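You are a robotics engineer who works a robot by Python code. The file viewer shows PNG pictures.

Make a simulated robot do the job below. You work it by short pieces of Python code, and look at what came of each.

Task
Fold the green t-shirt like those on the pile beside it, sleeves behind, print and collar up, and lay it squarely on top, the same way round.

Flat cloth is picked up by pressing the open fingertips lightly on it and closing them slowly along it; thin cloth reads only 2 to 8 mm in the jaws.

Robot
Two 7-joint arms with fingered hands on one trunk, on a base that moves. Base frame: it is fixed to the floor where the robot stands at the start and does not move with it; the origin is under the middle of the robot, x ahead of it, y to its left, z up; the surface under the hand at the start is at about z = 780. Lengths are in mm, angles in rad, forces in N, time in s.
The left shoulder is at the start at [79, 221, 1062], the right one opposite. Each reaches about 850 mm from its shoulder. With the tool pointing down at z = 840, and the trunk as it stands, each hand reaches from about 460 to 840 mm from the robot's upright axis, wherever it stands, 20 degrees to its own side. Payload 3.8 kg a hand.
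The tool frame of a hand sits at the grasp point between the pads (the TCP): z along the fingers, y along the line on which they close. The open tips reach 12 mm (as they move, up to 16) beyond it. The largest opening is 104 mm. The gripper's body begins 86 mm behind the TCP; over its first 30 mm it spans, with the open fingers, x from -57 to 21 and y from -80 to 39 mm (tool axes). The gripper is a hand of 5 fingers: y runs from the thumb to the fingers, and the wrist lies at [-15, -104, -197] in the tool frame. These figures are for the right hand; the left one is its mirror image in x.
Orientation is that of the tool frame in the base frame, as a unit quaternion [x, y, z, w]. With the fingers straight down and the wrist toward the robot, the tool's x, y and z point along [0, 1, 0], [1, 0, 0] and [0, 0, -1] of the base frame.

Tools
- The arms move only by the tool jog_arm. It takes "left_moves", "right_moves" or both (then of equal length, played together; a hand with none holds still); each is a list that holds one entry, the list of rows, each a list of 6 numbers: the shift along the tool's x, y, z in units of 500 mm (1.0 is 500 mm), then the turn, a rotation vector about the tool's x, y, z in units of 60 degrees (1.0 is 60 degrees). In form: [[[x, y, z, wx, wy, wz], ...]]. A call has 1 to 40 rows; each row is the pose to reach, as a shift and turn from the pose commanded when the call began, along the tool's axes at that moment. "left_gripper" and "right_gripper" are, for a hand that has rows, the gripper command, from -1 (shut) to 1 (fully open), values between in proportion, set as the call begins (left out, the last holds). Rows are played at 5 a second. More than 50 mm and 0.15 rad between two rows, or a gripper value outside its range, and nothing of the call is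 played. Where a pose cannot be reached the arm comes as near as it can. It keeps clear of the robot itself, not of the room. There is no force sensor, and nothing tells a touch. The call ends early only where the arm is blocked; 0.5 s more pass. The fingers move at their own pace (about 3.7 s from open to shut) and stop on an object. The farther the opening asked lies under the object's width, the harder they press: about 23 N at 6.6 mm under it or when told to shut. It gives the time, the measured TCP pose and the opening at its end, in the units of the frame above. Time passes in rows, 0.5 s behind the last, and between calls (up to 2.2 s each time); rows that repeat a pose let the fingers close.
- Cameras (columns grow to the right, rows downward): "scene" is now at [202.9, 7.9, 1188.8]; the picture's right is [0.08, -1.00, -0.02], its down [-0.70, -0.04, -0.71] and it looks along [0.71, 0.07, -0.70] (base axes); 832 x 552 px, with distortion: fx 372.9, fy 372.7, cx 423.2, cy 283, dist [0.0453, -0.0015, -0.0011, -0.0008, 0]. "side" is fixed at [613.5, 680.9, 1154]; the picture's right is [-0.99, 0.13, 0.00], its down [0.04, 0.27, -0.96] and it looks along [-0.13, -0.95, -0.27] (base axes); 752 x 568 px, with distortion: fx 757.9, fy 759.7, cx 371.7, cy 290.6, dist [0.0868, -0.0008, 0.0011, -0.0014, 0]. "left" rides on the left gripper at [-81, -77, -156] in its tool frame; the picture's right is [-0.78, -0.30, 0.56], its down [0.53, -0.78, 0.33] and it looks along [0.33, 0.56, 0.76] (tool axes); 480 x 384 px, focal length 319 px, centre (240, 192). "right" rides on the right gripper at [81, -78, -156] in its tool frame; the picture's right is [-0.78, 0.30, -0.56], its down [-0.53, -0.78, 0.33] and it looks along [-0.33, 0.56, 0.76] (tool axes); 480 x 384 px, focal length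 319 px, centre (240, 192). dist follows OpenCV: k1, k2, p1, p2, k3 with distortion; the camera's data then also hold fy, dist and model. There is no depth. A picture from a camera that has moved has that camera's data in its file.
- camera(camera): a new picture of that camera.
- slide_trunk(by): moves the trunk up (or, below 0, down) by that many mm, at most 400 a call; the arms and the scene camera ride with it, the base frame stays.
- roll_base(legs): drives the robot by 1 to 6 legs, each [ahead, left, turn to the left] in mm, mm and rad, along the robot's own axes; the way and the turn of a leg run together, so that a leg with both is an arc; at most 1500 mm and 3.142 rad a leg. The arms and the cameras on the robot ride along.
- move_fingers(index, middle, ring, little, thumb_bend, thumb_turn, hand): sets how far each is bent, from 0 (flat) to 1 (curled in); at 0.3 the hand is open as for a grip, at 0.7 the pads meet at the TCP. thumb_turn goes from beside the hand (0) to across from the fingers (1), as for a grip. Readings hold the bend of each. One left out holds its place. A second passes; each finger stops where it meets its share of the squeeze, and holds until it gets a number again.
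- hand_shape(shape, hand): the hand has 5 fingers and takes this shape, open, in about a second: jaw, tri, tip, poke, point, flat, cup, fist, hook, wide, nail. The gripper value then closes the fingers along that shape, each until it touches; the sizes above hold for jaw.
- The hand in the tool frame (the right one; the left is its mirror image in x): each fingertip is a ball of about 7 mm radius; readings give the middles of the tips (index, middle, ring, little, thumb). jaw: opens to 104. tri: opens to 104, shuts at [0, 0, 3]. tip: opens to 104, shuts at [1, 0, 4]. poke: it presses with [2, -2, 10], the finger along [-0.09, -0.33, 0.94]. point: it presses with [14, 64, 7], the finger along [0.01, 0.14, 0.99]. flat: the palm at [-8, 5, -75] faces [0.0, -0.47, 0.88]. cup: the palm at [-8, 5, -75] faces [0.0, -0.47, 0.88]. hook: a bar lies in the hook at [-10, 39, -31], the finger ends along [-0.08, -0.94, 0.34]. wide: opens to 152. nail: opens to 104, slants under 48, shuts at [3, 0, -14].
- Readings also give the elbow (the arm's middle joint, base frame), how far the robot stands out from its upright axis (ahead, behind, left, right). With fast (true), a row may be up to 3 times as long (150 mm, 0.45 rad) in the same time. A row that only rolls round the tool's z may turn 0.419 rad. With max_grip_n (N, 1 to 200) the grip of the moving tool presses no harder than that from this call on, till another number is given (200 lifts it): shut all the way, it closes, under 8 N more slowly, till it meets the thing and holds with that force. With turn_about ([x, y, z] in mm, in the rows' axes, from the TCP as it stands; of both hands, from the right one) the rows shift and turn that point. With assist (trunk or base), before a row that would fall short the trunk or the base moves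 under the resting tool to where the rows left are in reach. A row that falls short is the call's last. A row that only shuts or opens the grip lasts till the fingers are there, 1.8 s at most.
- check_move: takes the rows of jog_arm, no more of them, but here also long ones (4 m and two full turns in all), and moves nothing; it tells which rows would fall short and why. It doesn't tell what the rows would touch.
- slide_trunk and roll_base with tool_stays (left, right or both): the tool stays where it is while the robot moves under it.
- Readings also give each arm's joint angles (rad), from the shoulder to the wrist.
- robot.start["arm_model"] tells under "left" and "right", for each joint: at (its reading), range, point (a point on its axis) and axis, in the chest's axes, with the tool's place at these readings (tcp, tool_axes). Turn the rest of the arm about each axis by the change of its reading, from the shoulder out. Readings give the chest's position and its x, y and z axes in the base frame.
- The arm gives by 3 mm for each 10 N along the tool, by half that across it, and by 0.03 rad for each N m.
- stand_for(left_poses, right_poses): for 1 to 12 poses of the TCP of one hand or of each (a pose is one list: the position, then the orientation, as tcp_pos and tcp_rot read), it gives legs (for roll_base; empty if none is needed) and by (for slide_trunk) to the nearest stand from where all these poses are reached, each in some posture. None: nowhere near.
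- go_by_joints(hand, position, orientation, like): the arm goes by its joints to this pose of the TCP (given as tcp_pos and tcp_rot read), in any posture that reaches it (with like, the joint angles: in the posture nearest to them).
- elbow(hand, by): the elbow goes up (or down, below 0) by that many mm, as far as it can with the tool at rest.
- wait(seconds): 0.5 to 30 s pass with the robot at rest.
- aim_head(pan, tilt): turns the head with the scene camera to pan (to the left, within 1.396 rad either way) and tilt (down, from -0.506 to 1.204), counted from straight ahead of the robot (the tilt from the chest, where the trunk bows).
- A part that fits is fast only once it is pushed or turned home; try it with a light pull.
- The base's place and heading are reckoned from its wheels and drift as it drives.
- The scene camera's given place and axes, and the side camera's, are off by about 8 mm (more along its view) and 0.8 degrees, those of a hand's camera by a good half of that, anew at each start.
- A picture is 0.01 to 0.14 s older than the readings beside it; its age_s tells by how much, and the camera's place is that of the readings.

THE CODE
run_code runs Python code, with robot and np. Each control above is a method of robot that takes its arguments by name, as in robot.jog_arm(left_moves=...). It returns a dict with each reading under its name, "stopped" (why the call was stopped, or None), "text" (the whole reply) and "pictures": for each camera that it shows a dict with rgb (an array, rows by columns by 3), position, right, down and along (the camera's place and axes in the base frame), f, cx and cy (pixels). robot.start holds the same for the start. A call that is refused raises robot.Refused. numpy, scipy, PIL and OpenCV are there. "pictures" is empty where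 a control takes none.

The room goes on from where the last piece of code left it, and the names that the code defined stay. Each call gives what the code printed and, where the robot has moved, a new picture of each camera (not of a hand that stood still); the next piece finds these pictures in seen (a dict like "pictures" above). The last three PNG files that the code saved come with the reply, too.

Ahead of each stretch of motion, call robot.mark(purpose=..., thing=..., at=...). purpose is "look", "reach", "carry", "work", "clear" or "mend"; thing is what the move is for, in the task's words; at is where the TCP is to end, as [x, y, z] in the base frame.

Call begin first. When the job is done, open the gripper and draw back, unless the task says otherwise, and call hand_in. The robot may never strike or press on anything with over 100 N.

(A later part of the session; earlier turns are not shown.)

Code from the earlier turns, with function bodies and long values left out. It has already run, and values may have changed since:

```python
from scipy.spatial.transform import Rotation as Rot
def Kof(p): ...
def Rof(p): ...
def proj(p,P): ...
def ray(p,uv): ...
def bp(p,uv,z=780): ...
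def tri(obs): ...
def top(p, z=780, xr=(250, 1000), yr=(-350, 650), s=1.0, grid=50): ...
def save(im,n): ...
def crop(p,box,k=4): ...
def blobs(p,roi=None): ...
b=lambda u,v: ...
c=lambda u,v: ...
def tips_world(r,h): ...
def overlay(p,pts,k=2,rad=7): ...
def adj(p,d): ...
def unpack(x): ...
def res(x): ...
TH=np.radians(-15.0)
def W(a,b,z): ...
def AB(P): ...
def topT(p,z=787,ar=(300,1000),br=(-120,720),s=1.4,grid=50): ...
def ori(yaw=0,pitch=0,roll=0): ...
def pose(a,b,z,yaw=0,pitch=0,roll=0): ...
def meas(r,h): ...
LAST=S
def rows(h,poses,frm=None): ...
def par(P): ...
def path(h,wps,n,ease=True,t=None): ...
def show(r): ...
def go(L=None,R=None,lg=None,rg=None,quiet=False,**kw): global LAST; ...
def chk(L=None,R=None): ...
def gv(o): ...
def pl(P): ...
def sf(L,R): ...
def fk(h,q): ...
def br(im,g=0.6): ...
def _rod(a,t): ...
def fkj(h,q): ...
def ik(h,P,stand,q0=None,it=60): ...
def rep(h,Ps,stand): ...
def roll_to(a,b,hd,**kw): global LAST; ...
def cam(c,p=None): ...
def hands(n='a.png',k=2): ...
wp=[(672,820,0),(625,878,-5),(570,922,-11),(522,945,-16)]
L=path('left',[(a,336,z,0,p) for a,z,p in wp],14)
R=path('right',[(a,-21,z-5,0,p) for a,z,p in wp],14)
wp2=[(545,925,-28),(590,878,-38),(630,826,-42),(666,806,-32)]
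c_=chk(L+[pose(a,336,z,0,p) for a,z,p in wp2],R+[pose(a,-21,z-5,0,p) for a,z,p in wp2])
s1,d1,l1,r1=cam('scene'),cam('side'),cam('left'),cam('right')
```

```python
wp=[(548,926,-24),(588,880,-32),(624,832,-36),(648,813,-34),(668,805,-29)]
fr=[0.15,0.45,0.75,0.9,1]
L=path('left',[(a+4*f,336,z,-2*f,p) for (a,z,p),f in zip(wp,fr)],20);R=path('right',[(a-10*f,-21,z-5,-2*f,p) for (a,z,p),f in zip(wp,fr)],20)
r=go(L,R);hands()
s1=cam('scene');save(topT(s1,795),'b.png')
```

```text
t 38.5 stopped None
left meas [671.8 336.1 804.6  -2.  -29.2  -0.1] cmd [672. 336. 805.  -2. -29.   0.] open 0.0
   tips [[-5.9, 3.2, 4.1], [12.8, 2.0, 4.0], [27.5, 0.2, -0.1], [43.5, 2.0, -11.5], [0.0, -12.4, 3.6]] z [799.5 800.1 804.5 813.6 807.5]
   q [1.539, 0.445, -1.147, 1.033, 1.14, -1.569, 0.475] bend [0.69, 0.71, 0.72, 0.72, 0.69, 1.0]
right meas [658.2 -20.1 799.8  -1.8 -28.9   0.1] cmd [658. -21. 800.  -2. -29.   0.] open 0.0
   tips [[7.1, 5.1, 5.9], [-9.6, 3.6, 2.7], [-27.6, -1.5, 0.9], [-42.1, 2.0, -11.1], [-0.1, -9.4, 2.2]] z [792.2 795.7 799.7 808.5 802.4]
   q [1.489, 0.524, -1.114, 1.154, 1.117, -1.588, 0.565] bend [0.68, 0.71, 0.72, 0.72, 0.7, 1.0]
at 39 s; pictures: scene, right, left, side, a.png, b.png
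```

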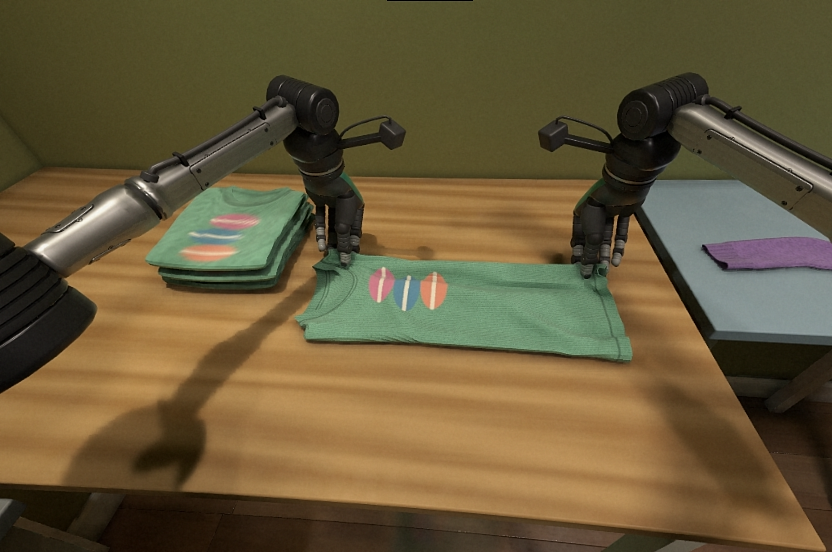

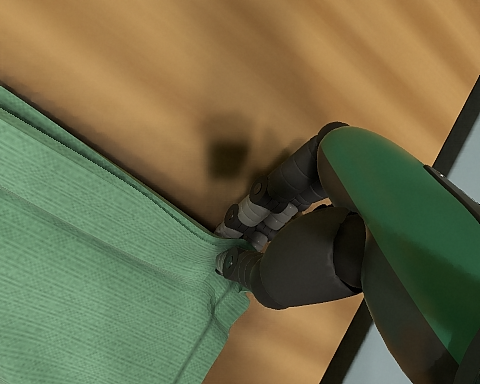

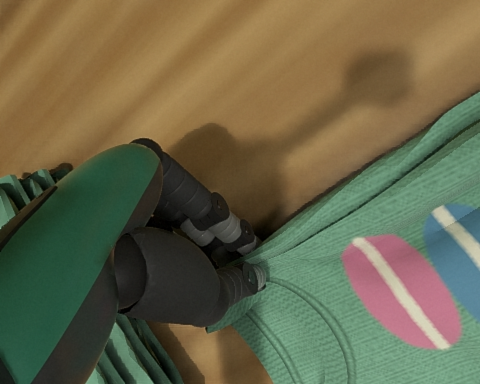

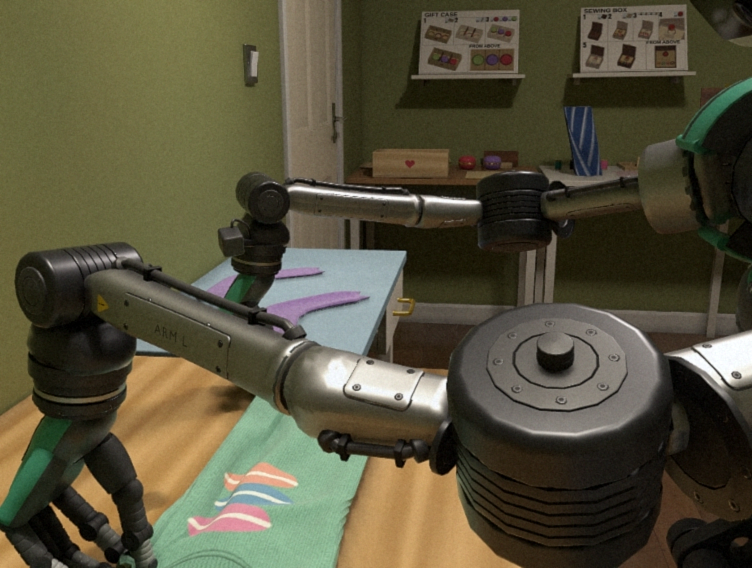

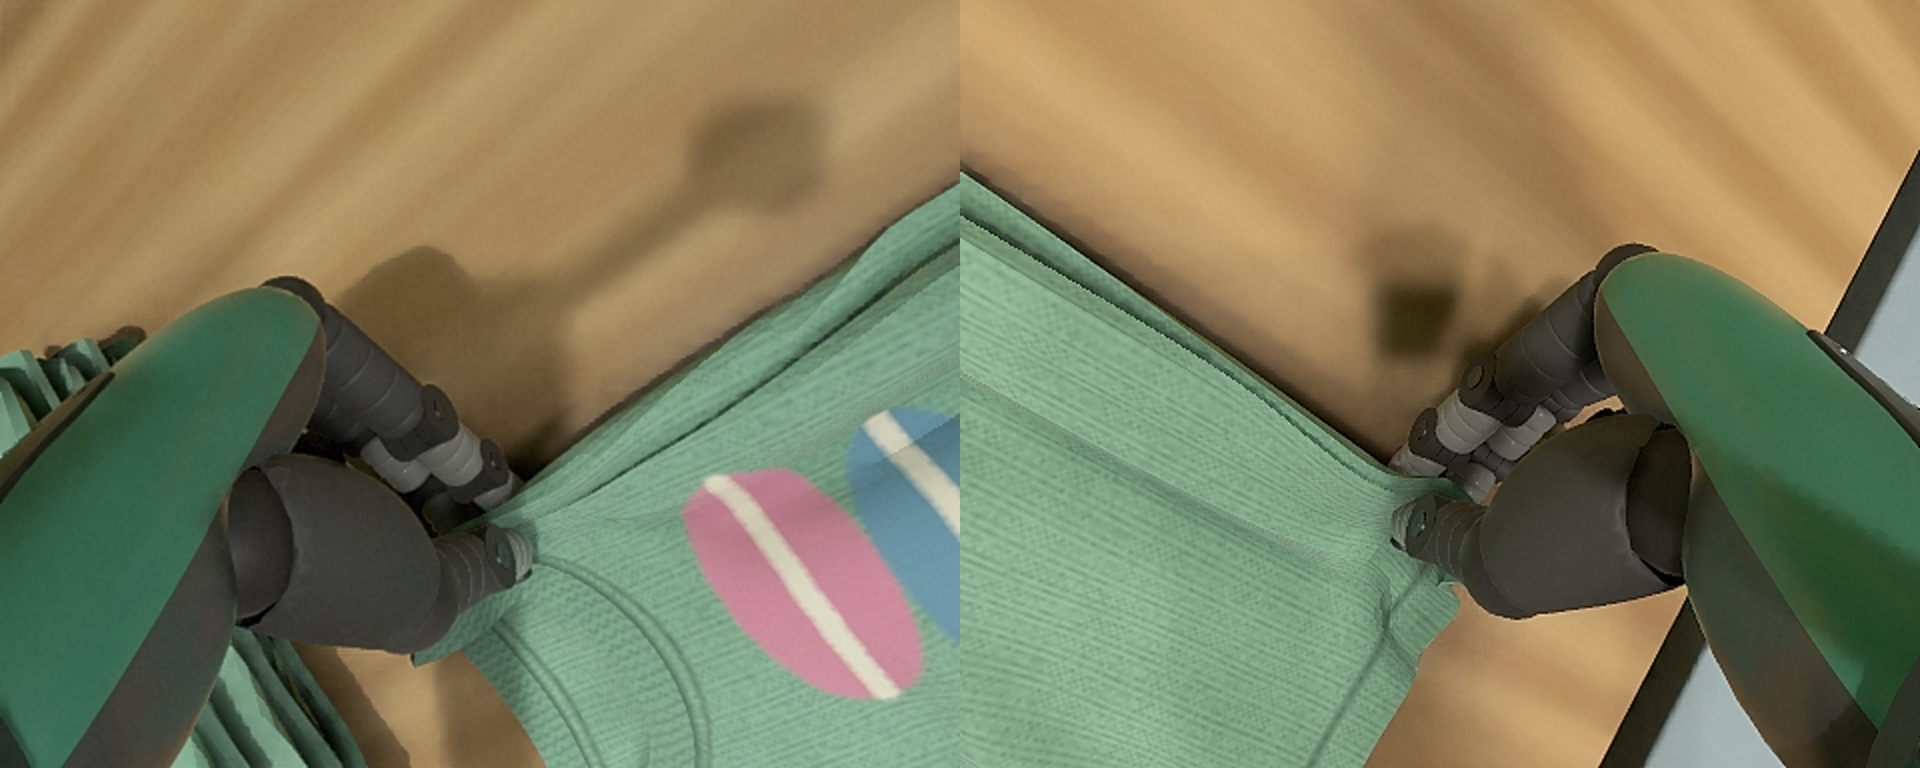

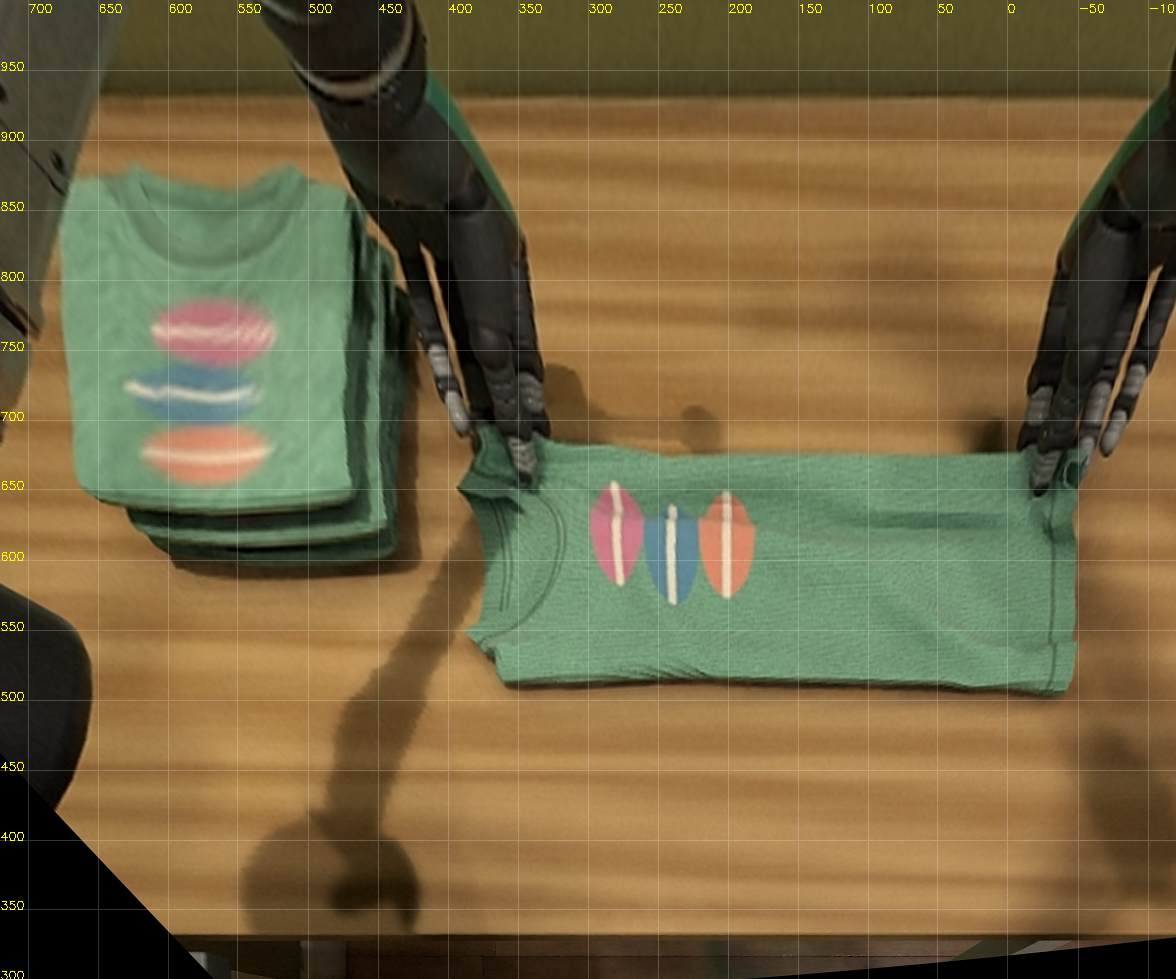

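```python
robot.mark(purpose='clear',thing='green t-shirt, far fold',at=list(map(float,W(668,336,880))))
wp=[(678,810,-28),(682,823,-23),(680,848,-14),(668,880,-5)];tt=[0,.3,.55,.8,1]
L=path('left',[(a,336,z,-2,p) for a,z,p in wp],11,ease=False,t=tt);R=path('right',[(a-14,-21,z-4,-2,p) for a,z,p in wp],11,ease=False,t=tt)
r=go(L,R,lg=gv(60),rg=gv(60));hands()
s1=cam('scene');save(topT(s1,795),'b.png')
```

```text
t 41.7 stopped None
left meas [667.7 336.9 879.8  -1.9  -4.8   0. ] cmd [668. 336. 880.  -2.  -5.  -0.] open 60.4
   tips [[-6.1, 37.4, 4.2], [10.7, 37.0, 4.3], [27.3, 37.7, -0.5], [41.8, 39.4, -12.3], [0.0, -37.8, 3.5]] z [872.5 872.4 877.1 888.7 879.5]
   q [1.496, 0.728, -1.073, 1.618, 0.956, -1.438, 0.735] bend [0.47, 0.47, 0.47, 0.47, 0.47, 1.0]
right meas [653.9 -20.1 876.3  -1.8  -5.   -0.2] cmd [654. -21. 876.  -2.  -5.  -0.] open 59.4
   tips [[5.9, 36.6, 4.2], [-10.8, 37.1, 4.4], [-28.5, 37.6, 0.0], [-41.4, 38.9, -12.0], [0.0, -38.0, 3.2]] z [868.9 868.7 873.1 885.  876.4]
   q [1.48, 0.787, -1.079, 1.691, 0.948, -1.459, 0.813] bend [0.47, 0.47, 0.47, 0.47, 0.47, 1.0]
at 42 s; pictures: scene, right, left, side, a.png, b.png
```

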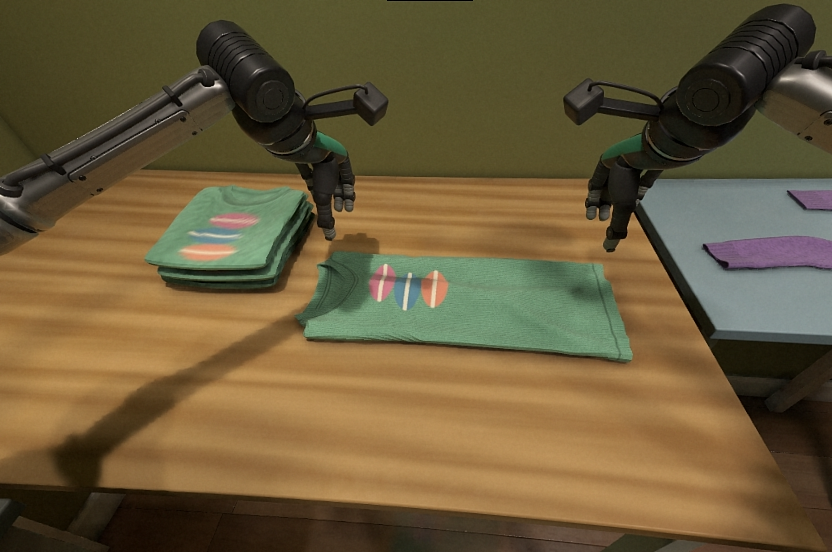

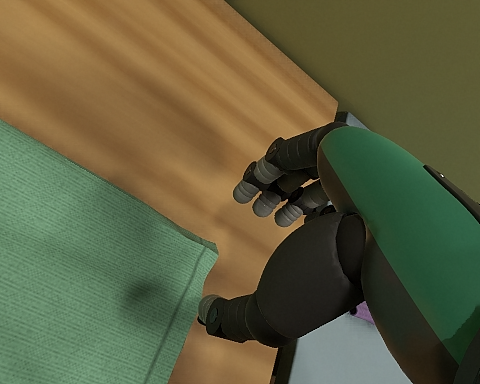

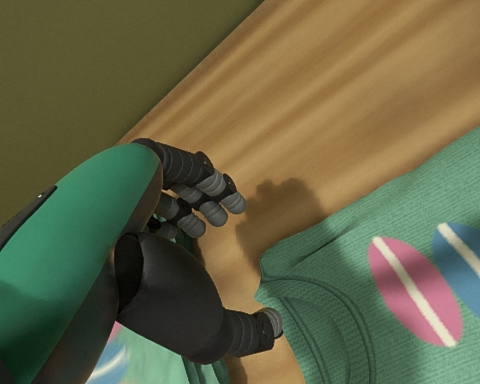

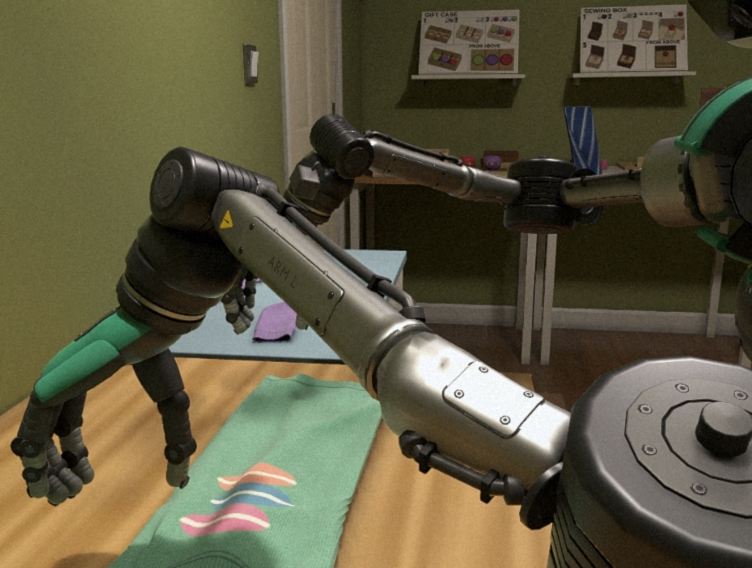

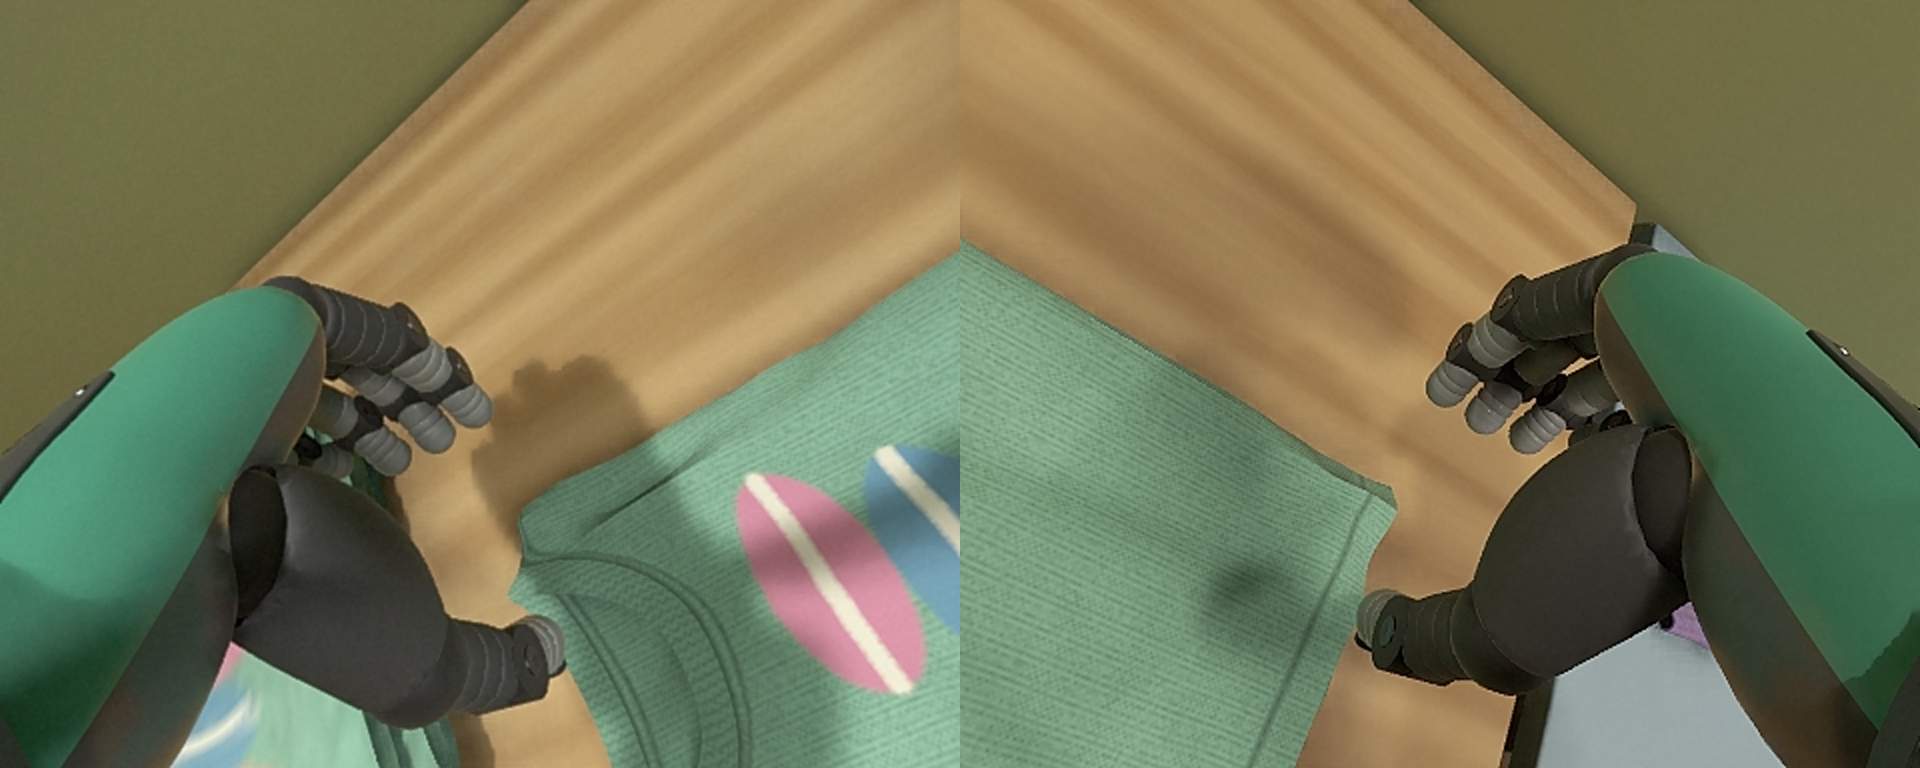

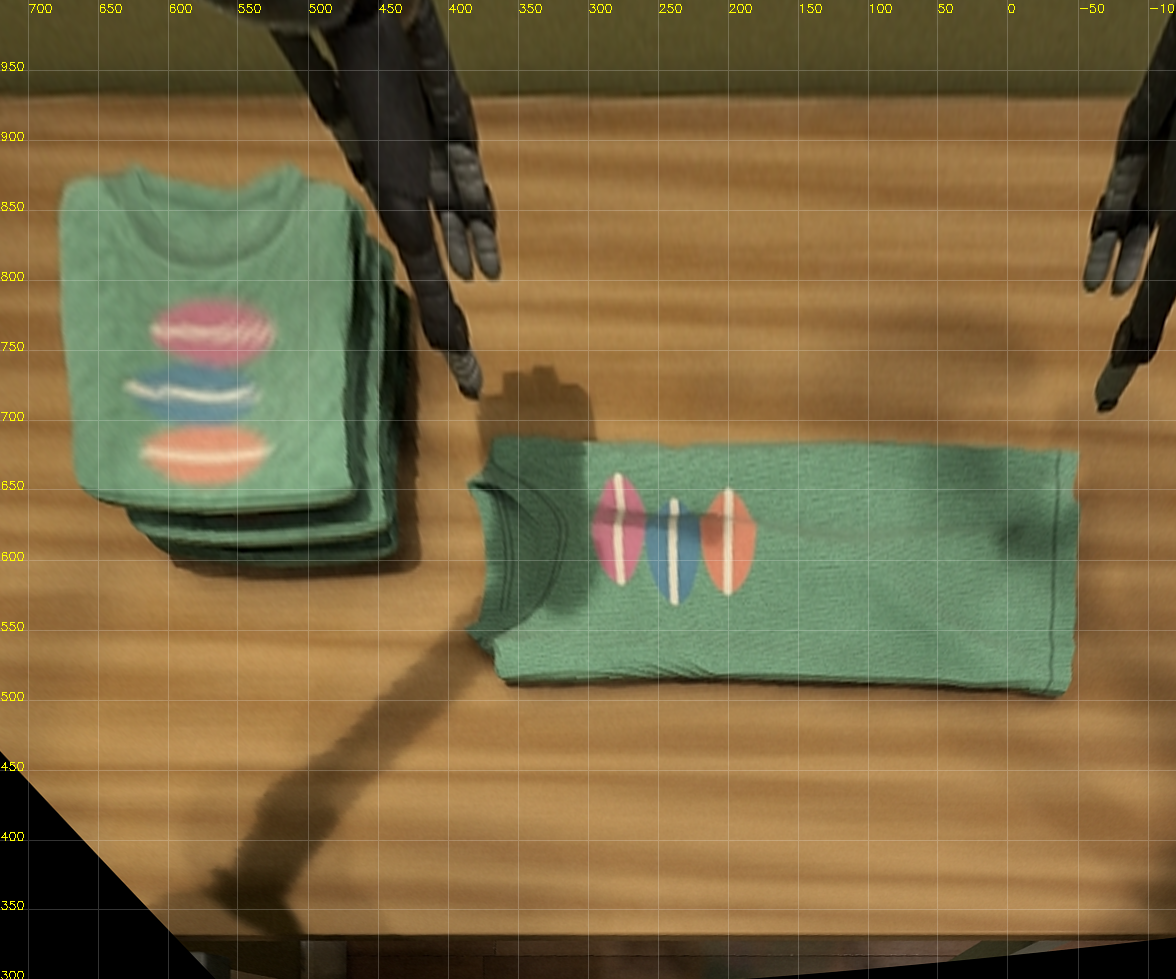

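```python
for sep,tau,ro in [(126,5,10),(126,5,13),(126,5,16),(126,5,19),(126,10,10),(126,10,13),(126,0,17),(126,0,20),(140,5,10),(140,5,13)]:
    Lp=[pose(600,165+sep/2+40,880,-tau,3,-ro),pose(600,165+sep/2,880,-tau,3,-ro)];Rp=[pose(600,165-sep/2-40,880,tau,3,ro),pose(600,165-sep/2,880,tau,3,ro)]
    camL=AB(Lp[1][0]+Lp[1][1].apply([-81,-77,-156]));camR=AB(Rp[1][0]+Rp[1][1].apply([81,-78,-156]))
    t=robot.check_move(left_moves=[rows('left',Lp)],right_moves=[rows('right',Rp)])['text']
    print(sep,tau,ro,'lens gap',round(camL[1]-camR[1]),t.split('\nleft fingertips')[0][:200])
s1=cam('scene');d1=cam('side')
save(br(crop(s1,(190,10,400,260),4),.6),'a.png')
```

```text
126 5 10 lens gap 36 every row is in reach
126 5 13 lens gap 54 every row is in reach
126 5 16 lens gap 72 every row is in reach
126 5 19 lens gap 90 every row is in reach
126 10 10 lens gap 52 every row is in reach
126 10 13 lens gap 70 every row is in reach
126 0 17 lens gap 62 every row is in reach
126 0 20 lens gap 80 every row is in reach
140 5 10 lens gap 50 every row is in reach
140 5 13 lens gap 68 every row is in reach
at 42 s; pictures: scene, side, a.png
```

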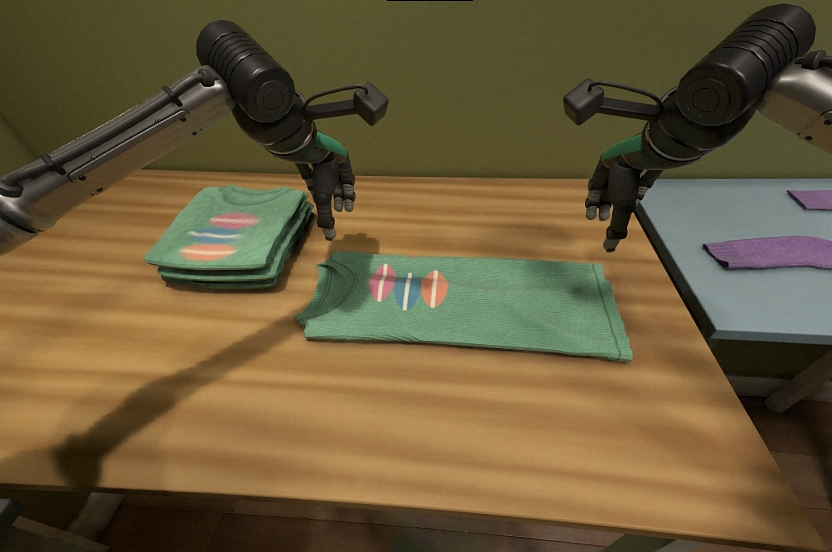

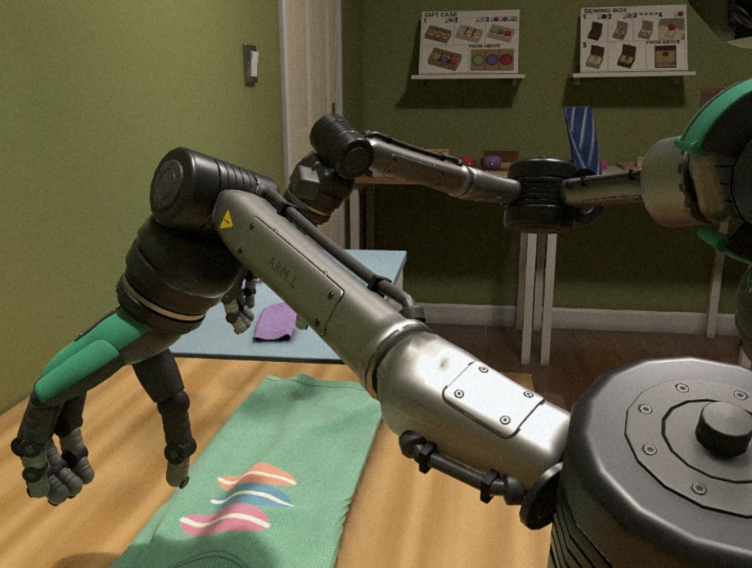

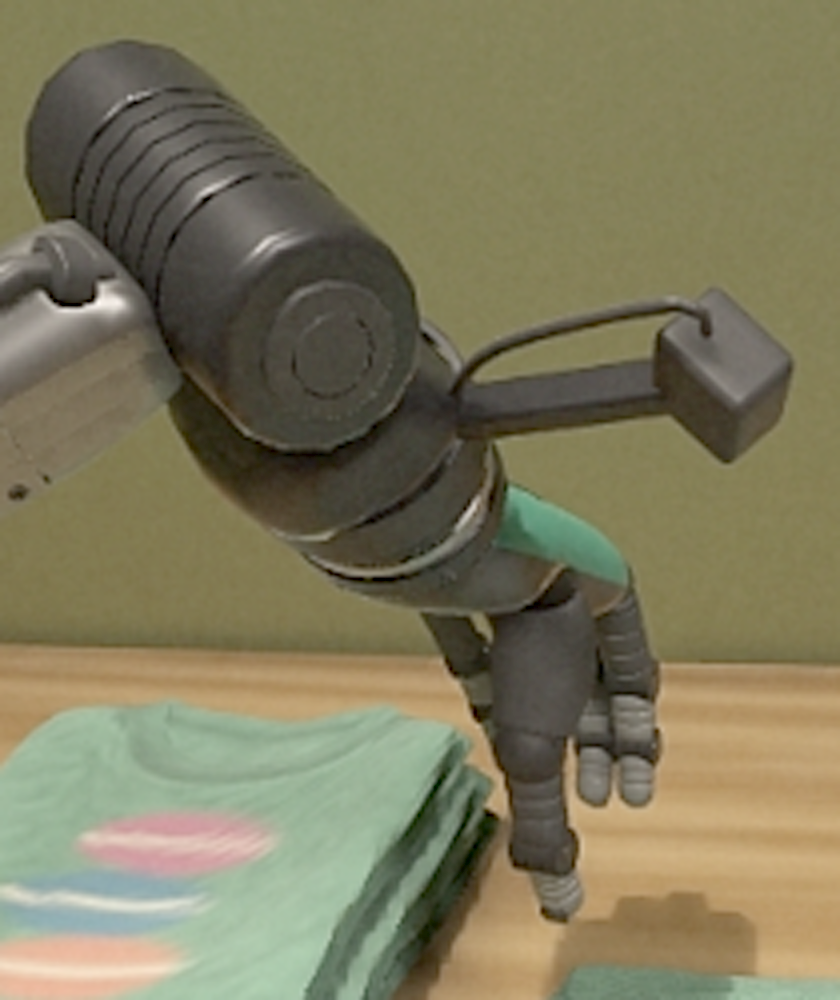

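```python
SEP,TAU,RO=130,7,13
def pair(a,b,z,yaw,pitch,sep=SEP,tau=TAU,ro=RO):
    n=np.array([-np.sin(np.radians(yaw)),np.cos(np.radians(yaw))])*sep/2
    Rc=ori(yaw,pitch,0)
    # toe-in and lean are set in the common frame, so pitching turns both hands about the fold line
    RL=Rc*Rot.from_euler('z',np.radians(tau))*Rot.from_euler('y',-np.radians(ro))
    RR=Rc*Rot.from_euler('z',-np.radians(tau))*Rot.from_euler('y',np.radians(ro))
    return (W(a+n[0],b+n[1],z),RL),(W(a-n[0],b-n[1],z),RR)
pL,pR=pair(600,163,800,89,3);print(par(pL),par(pR))
cl=pL[0]+pL[1].apply([-81,-77,-156]);cr=pR[0]+pR[1].apply([81,-78,-156]);print('lens gap',np.linalg.norm(cl-cr))
print('lens px',proj(s1,meas(LAST,'left')[0]+meas(LAST,'left')[1].apply([-81,-77,-156])),np.linalg.norm(meas(LAST,'left')[0]+meas(LAST,'left')[1].apply([-81,-77,-156])-s1['position']))
pick=[pair(600,163,800,89,3),pair(600,163,920,89,3),pair(600,163,1020,89,3),pair(630,230,1050,55,10),pair(690,330,1055,25,15)]
for st in [(60,163,15,0),(60,130,15,0),(60,130,20,0),(65,100,20,0)]:
    print(st);rep('left',[p[0] for p in pick],st);rep('right',[p[1] for p in pick],st)
plc=[pair(720,480,1055,10,15),pair(820,527,1055,0,20),pair(810,527,1025,0,25),pair(710,527,940,0,30),pair(615,527,868,0,30),pair(590,527,920,0,15)]
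for st in [(70,250,12,0),(70,290,10,0),(72,310,8,0),(72,280,12,0)]:
    print(st);rep('left',[p[0] for p in plc],st);rep('right',[p[1] for p in plc],st)
```

```text
[535.01  164.134 800.     81.99    2.978 -12.634] [664.99  161.866 800.     96.01    2.978  12.634]
lens gap 61.88791468929307
lens px [[371.599 116.362]] 401.94764770002854
(60, 163, 15, 0)
   left e0 m0.10j2 d516 elz1091 | e0 m0.09j2 d512 elz1200 | e0 m0.11j2 d530 elz1248 | e0 m0.36j6 d443 elz1239 | e0 m0.79j6 d450 elz1141
   right e0 m0.56j6 d553 elz969 | e0 m0.49j6 d549 elz1041 | e0 m0.38j6 d565 elz1100 | e0 m0.82j6 d506 elz1093 | e0 m0.96j4 d484 elz1108
(60, 130, 15, 0)
   left e0 m0.10j7 d495 elz1102 | e0 m0.19j2 d491 elz1212 | e0 m0.20j6 d509 elz1258 | e0 m0.37j6 d429 elz1232 | e0 m0.80j4 d451 elz1134
   right e0 m0.58j6 d559 elz968 | e0 m0.51j6 d555 elz1041 | e0 m0.40j6 d571 elz1101 | e0 m0.84j6 d512 elz1095 | e0 m0.97j1 d497 elz1113
(60, 130, 20, 0)
   left e0 m0.10j2 d512 elz1087 | e0 m0.11j2 d508 elz1198 | e0 m0.13j2 d525 elz1247 | e0 m0.40j6 d447 elz1230 | e0 m0.86j6 d470 elz1139
   right e0 m0.59j6 d541 elz962 | e0 m0.52j6 d536 elz1034 | e0 m0.42j6 d553 elz1094 | e0 m0.83j6 d494 elz1090 | e0 m0.93j4 d478 elz1106
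(65, 100, 20, 0)
   left e0 m0.15j7 d491 elz1098 | e0 m0.20j2 d486 elz1210 | e0 m0.21j6 d504 elz1256 | e0 m0.41j6 d433 elz1225 | e0 m0.87j1 d468 elz1133
   right e0 m0.61j6 d542 elz961 | e0 m0.54j6 d538 elz1033 | e0 m0.44j6 d555 elz1093 | e0 m0.85j6 d497 elz1092 | e0 m0.94j6 d487 elz1110
(70, 250, 12, 0)
   left e0 m0.78j6 d491 elz1051 | e0 m0.61j4 d607 elz1088 | e0 m0.92j4 d578 elz1048 | e0 m0.87j4 d467 elz994 | e0 m0.53j4 d389 elz1004 | e0 m0.53j4 d391 elz1023
   right e0 m0.71j6 d514 elz1079 | e0 m0.39j2 d598 elz1113 | e0 m0.50j2 d571 elz1094 | e0 m0.66j2 d480 elz1046 | e0 m0.50j6 d426 elz997 | e0 m0.53j6 d425 elz1078
(70, 290, 10, 0)
   left e0 m0.76j6 d476 elz1054 | e0 m0.82j4 d589 elz1077 | e0 m1.00j2 d559 elz1045 | e0 m0.77j4 d446 elz998 | e0 m0.43j4 d365 elz1005 | e0 m0.44j4 d367 elz1028
   right e0 m0.71j6 d502 elz1072 | e0 m0.48j2 d584 elz1106 | e0 m0.58j2 d557 elz1088 | e0 m0.74j6 d461 elz1040 | e0 m0.52j6 d402 elz990 | e0 m0.54j6 d402 elz1072
(72, 310, 8, 0)
   left e0 m0.74j6 d465 elz1055 | e0 m0.93j2 d575 elz1071 | e0 m1.06j2 d545 elz1042 | e0 m0.70j4 d430 elz1001 | e0 m0.37j4 d350 elz1012 | e0 m0.37j4 d351 elz1031
   right e0 m0.72j6 d499 elz1070 | e0 m0.49j2 d580 elz1105 | e0 m0.59j2 d552 elz1087 | e0 m0.75j6 d454 elz1038 | e0 m0.54j6 d394 elz987 | e0 m0.54j4 d393 elz1068
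(72, 280, 12, 0)
   left e0 m0.77j6 d483 elz1054 | e0 m0.73j4 d597 elz1082 | e0 m0.95j2 d568 elz1048 | e0 m0.81j4 d454 elz997 | e0 m0.47j4 d374 elz999 | e0 m0.47j4 d376 elz1024
   right e0 m0.69j6 d497 elz1071 | e0 m0.52j2 d579 elz1104 | e0 m0.61j2 d553 elz1087 | e0 m0.71j6 d458 elz1040 | e0 m0.49j6 d401 elz992 | e0 m0.52j6 d401 elz1076
at 42 s; pictures: none, as the robot has not moved
```

```python
TAU,RO=6,12
def pair(a,b,z,yaw,pitch,sep=None,tau=None,ro=None):
    sep=SEP if sep is None else sep;tau=TAU if tau is None else tau;ro=RO if ro is None else ro
    n=np.array([-np.sin(np.radians(yaw)),np.cos(np.radians(yaw))])*sep/2
    Rc=ori(yaw,pitch,0)
    RL=Rc*Rot.from_euler('z',np.radians(tau))*Rot.from_euler('y',-np.radians(ro))
    RR=Rc*Rot.from_euler('z',-np.radians(tau))*Rot.from_euler('y',np.radians(ro))
    return (W(a+n[0],b+n[1],z),RL),(W(a-n[0],b-n[1],z),RR)
def as_if(P,st):
    x,y,h=LAST['robot x, y, heading'];Rz=Rot.from_euler('z',h-(TH+np.radians(st[2])))
    return (Rz.apply(P[0]-W(st[0],st[1],0))+[x,y,0],Rz*P[1])
def chk_at(prs,st):
    t=robot.check_move(left_moves=[rows('left',[as_if(p[0],st) for p in prs])],right_moves=[rows('right',[as_if(p[1],st) for p in prs])])['text']
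    print(st,'\n'.join(l[:330] for l in t.split('\n') if 'fingertips at' not in l and 'pictures' not in l))
seqp=[(pose(570,260,870,40,3,-6),pose(660,60,870,45,3,6)),pair(600,163,835,89,3,150),pair(600,163,798,89,3),pair(600,163,920,89,3),pair(600,163,1010,89,3),pair(630,230,1050,55,10),pair(690,330,1055,25,15)]
for st in [(60,163,15),(60,130,15),(60,130,12),(65,100,18),(60,163,10)]: chk_at(seqp,st)
```

```text
(60, 163, 15) every row is in reach
(60, 130, 15) every row is in reach
(60, 130, 12) every row is in reach
(65, 100, 18) every row is in reach
(60, 163, 10) every row is in reach
at 42 s; pictures: scene, side
```

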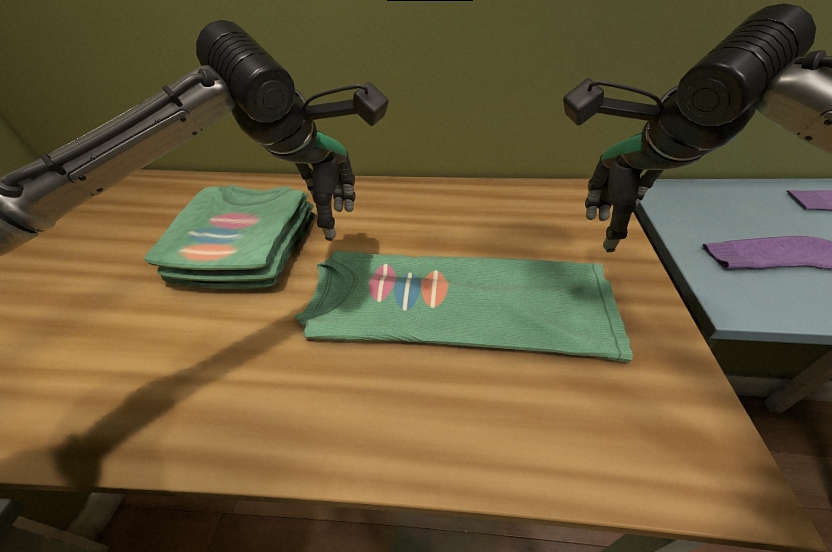

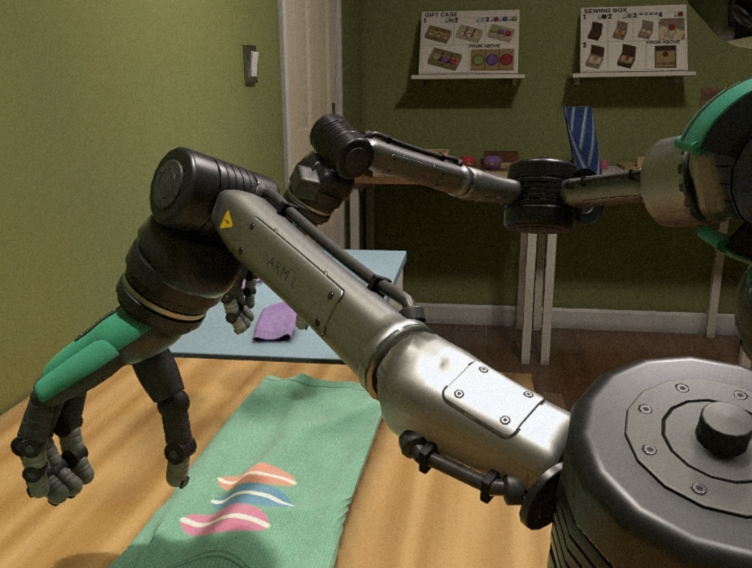

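```python
robot.mark(purpose='reach',thing='green t-shirt, middle of the folded strip',at=list(map(float,W(535,164,798))))
r=roll_to(62,150,12,tool_stays='both')
s1=cam('scene');save(topT(s1,795),'a.png')
```

```text
base [ 62.035 153.693   0.   ] 12.421689921911295
t 44.3 stopped None
left meas [667.1 336.6 879.5  -1.7  -5.2  -0. ] cmd [667.1 336.6 879.5  -1.7  -5.2  -0. ] open 60.4
   tips [[-6.1, 37.4, 4.2], [10.7, 37.0, 4.3], [27.3, 37.7, -0.5], [41.8, 39.4, -12.3], [0.0, -37.8, 3.5]] z [872.  871.9 876.6 888.2 879.4]
   q [1.539, 0.461, -1.131, 1.508, 0.939, -1.426, 0.681] bend [0.47, 0.47, 0.47, 0.47, 0.47, 1.0]
right meas [653.2 -20.7 875.6  -1.8  -4.9   0.2] cmd [653.2 -20.7 875.6  -1.8  -4.9   0.2] open 59.4
   tips [[5.9, 36.6, 4.2], [-10.8, 37.1, 4.4], [-28.5, 37.6, 0.0], [-41.4, 38.9, -12.0], [0.0, -38.0, 3.2]] z [868.3 868.  872.3 884.1 875.6]
   q [1.33, 1.215, -0.967, 2.018, 1.019, -1.449, 0.974] bend [0.47, 0.47, 0.47, 0.47, 0.47, 1.0]
at 44 s; pictures: scene, side, a.png
```

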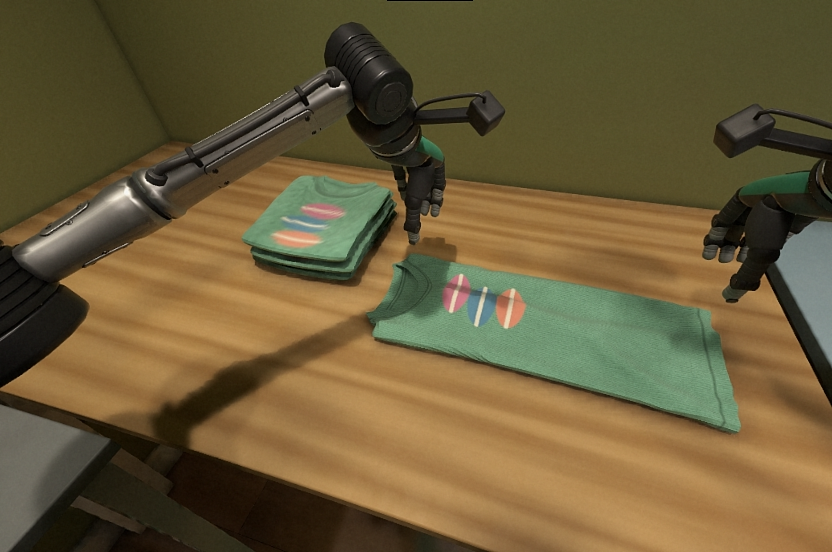

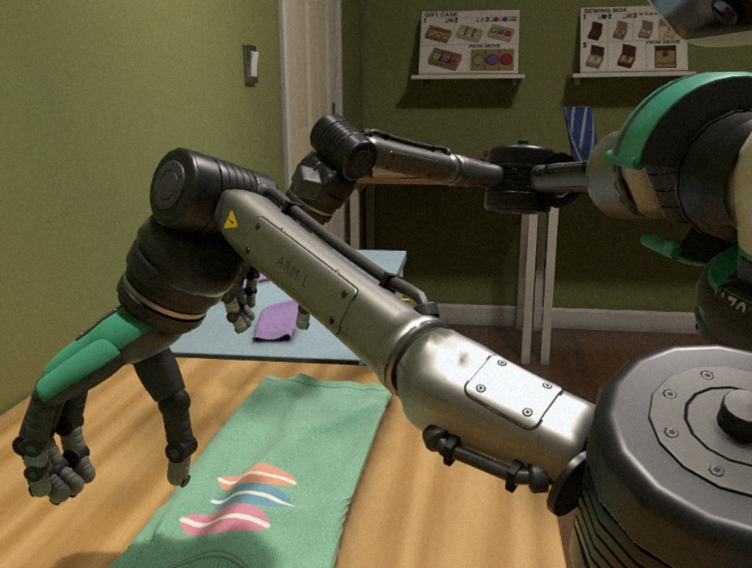

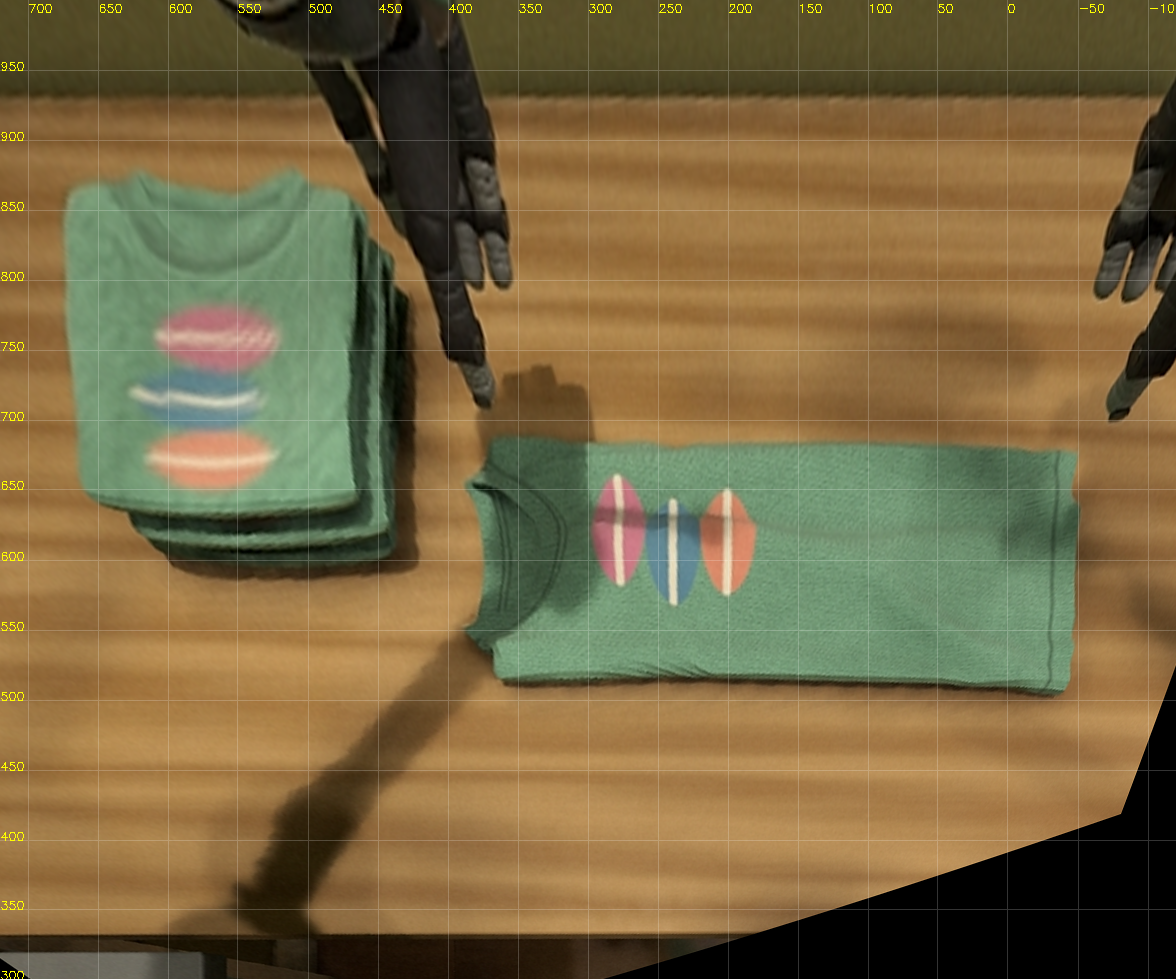

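```python
def gap(L,R):
    out=[]
    for (pl_,rl),(pr,rr) in zip(L,R):
        A=[(pl_+rl.apply(v),q) for v,q in[([-81,-77,-156],20),([15,-104,-197],45),([15,-60,-140],42),([12,0,-85],38),([5,45,-40],25),([0,-40,-50],18),([0,0,0],15)]]
        B=[(pr+rr.apply(v),q) for v,q in[([81,-78,-156],20),([-15,-104,-197],45),([-15,-60,-140],42),([-12,0,-85],38),([-5,45,-40],25),([0,-40,-50],18),([0,0,0],15)]]
        out.append(min(np.linalg.norm(p-q)-u-v for p,u in A for q,v in B))
    return np.round(out)
AC,BC,YW=599,164,89
pL,pR=pair(AC,BC,822,YW,2.5);eL,eR=par(pL),par(pR);eR[2]-=4
L=path('left',[(575,275,878,35,0,-8),(528,195,855,70,2,-12),eL],20,t=[0,.4,.75,1]);R=path('right',[(672,45,870,42,0,8),(678,130,850,82,2,12),eR],20,t=[0,.4,.75,1])
print(gap(L,R));c_=chk(L,R)
if 'every row' in c_['text'] and gap(L,R).min()>8:
    robot.mark(purpose='reach',thing='green t-shirt, middle of the folded strip',at=list(map(float,W(534,165,799))))
    r=go(L,R);hands();print(AB(r['left_elbow']),AB(r['right_elbow']))
```

```text
[154. 151. 148. 143. 138. 131. 124. 115. 105.  91.  77.  65.  57.  49.  41.  34.  28.  22.  17.  13.]
every row is in reach
left fingertips at the last pose, as now bent (base frame): [[579.0, 54.0, 821.0], [563.0, 60.0, 818.0], [547.0, 66.0, 818.0], [533.0, 75.0, 827.0], [545.0, -14.0, 818.0]]
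right fingertips at the last pose, as now bent (base frame): [[683.0, 23.0, 818.0], [700.0, 21.0, 814.0], [717.0, 18.0, 815.0], [733.0, 16.0, 824.0], [676.0, -51.0, 814.0]]
Traceback (most recent call last):
  File "code33", line 15, in <module>
    r=go(L,R);hands();print(AB(r['left_elbow']),AB(r['right_elbow']))
  File "code7", line 40, in go
    r=robot.jog_arm(**a);LAST=r
Refused: row 11 steps farther than a row can; nothing moved
at 44 s; pictures: scene, side
```

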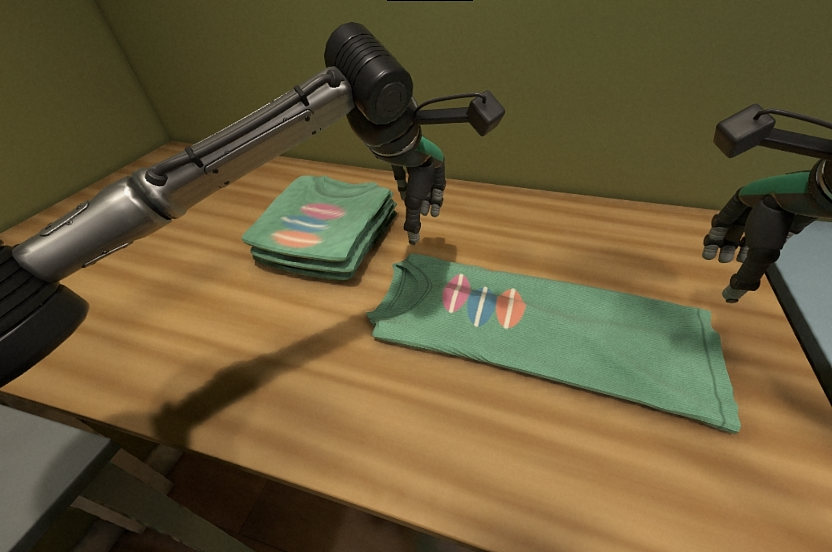

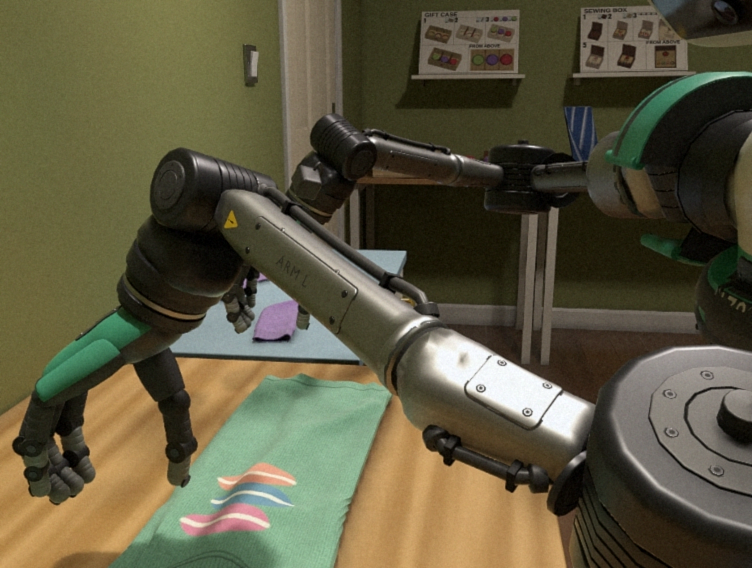

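```python
L=path('left',[(575,275,878,35,0,-8),(528,195,855,70,2,-12),eL],23,t=[0,.4,.75,1]);R=path('right',[(672,45,870,42,0,8),(678,130,850,82,2,12),eR],23,t=[0,.4,.75,1])
r=go(L,R);hands();print(AB(r['left_elbow']),AB(r['right_elbow']))
l1,r1=cam('left'),cam('right')
save(np.hstack([topT(l1,795,(480,720),(60,320),3,20),topT(r1,795,(480,720),(60,320),3,20)]),'b.png')
```

```text
t 49.4 stopped None
left meas [533.9 165.2 822.1  83.1   2.5 -11.8] cmd [534.  165.1 822.   83.    2.5 -11.7] open 60.4
   tips [[-6.1, 37.4, 4.2], [10.7, 37.0, 4.3], [27.3, 37.7, -0.5], [41.8, 39.4, -12.3], [0.0, -37.8, 3.5]] z [820.9 817.3 818.7 827.3 817. ]
   q [1.829, -0.155, -1.74, 1.468, 1.22, -2.012, 2.864] bend [0.47, 0.47, 0.47, 0.47, 0.47, 1.0]
right meas [664.7 163.  818.3  94.8   2.4  11.9] cmd [664.  162.9 818.   95.    2.5  11.7] open 59.4
   tips [[5.9, 36.6, 4.2], [-10.8, 37.1, 4.4], [-28.5, 37.6, 0.0], [-41.4, 38.9, -12.0], [0.0, -38.0, 3.2]] z [816.9 813.3 814.  823.2 813.6]
   q [1.389, 0.539, -0.974, 1.114, 1.758, -1.485, -0.923] bend [0.47, 0.47, 0.47, 0.47, 0.47, 1.0]
[ 382.149  374.674 1062.2  ] [ 452.264 -119.207  970.   ]
at 49 s; pictures: scene, right, left, side, a.png, b.png
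```

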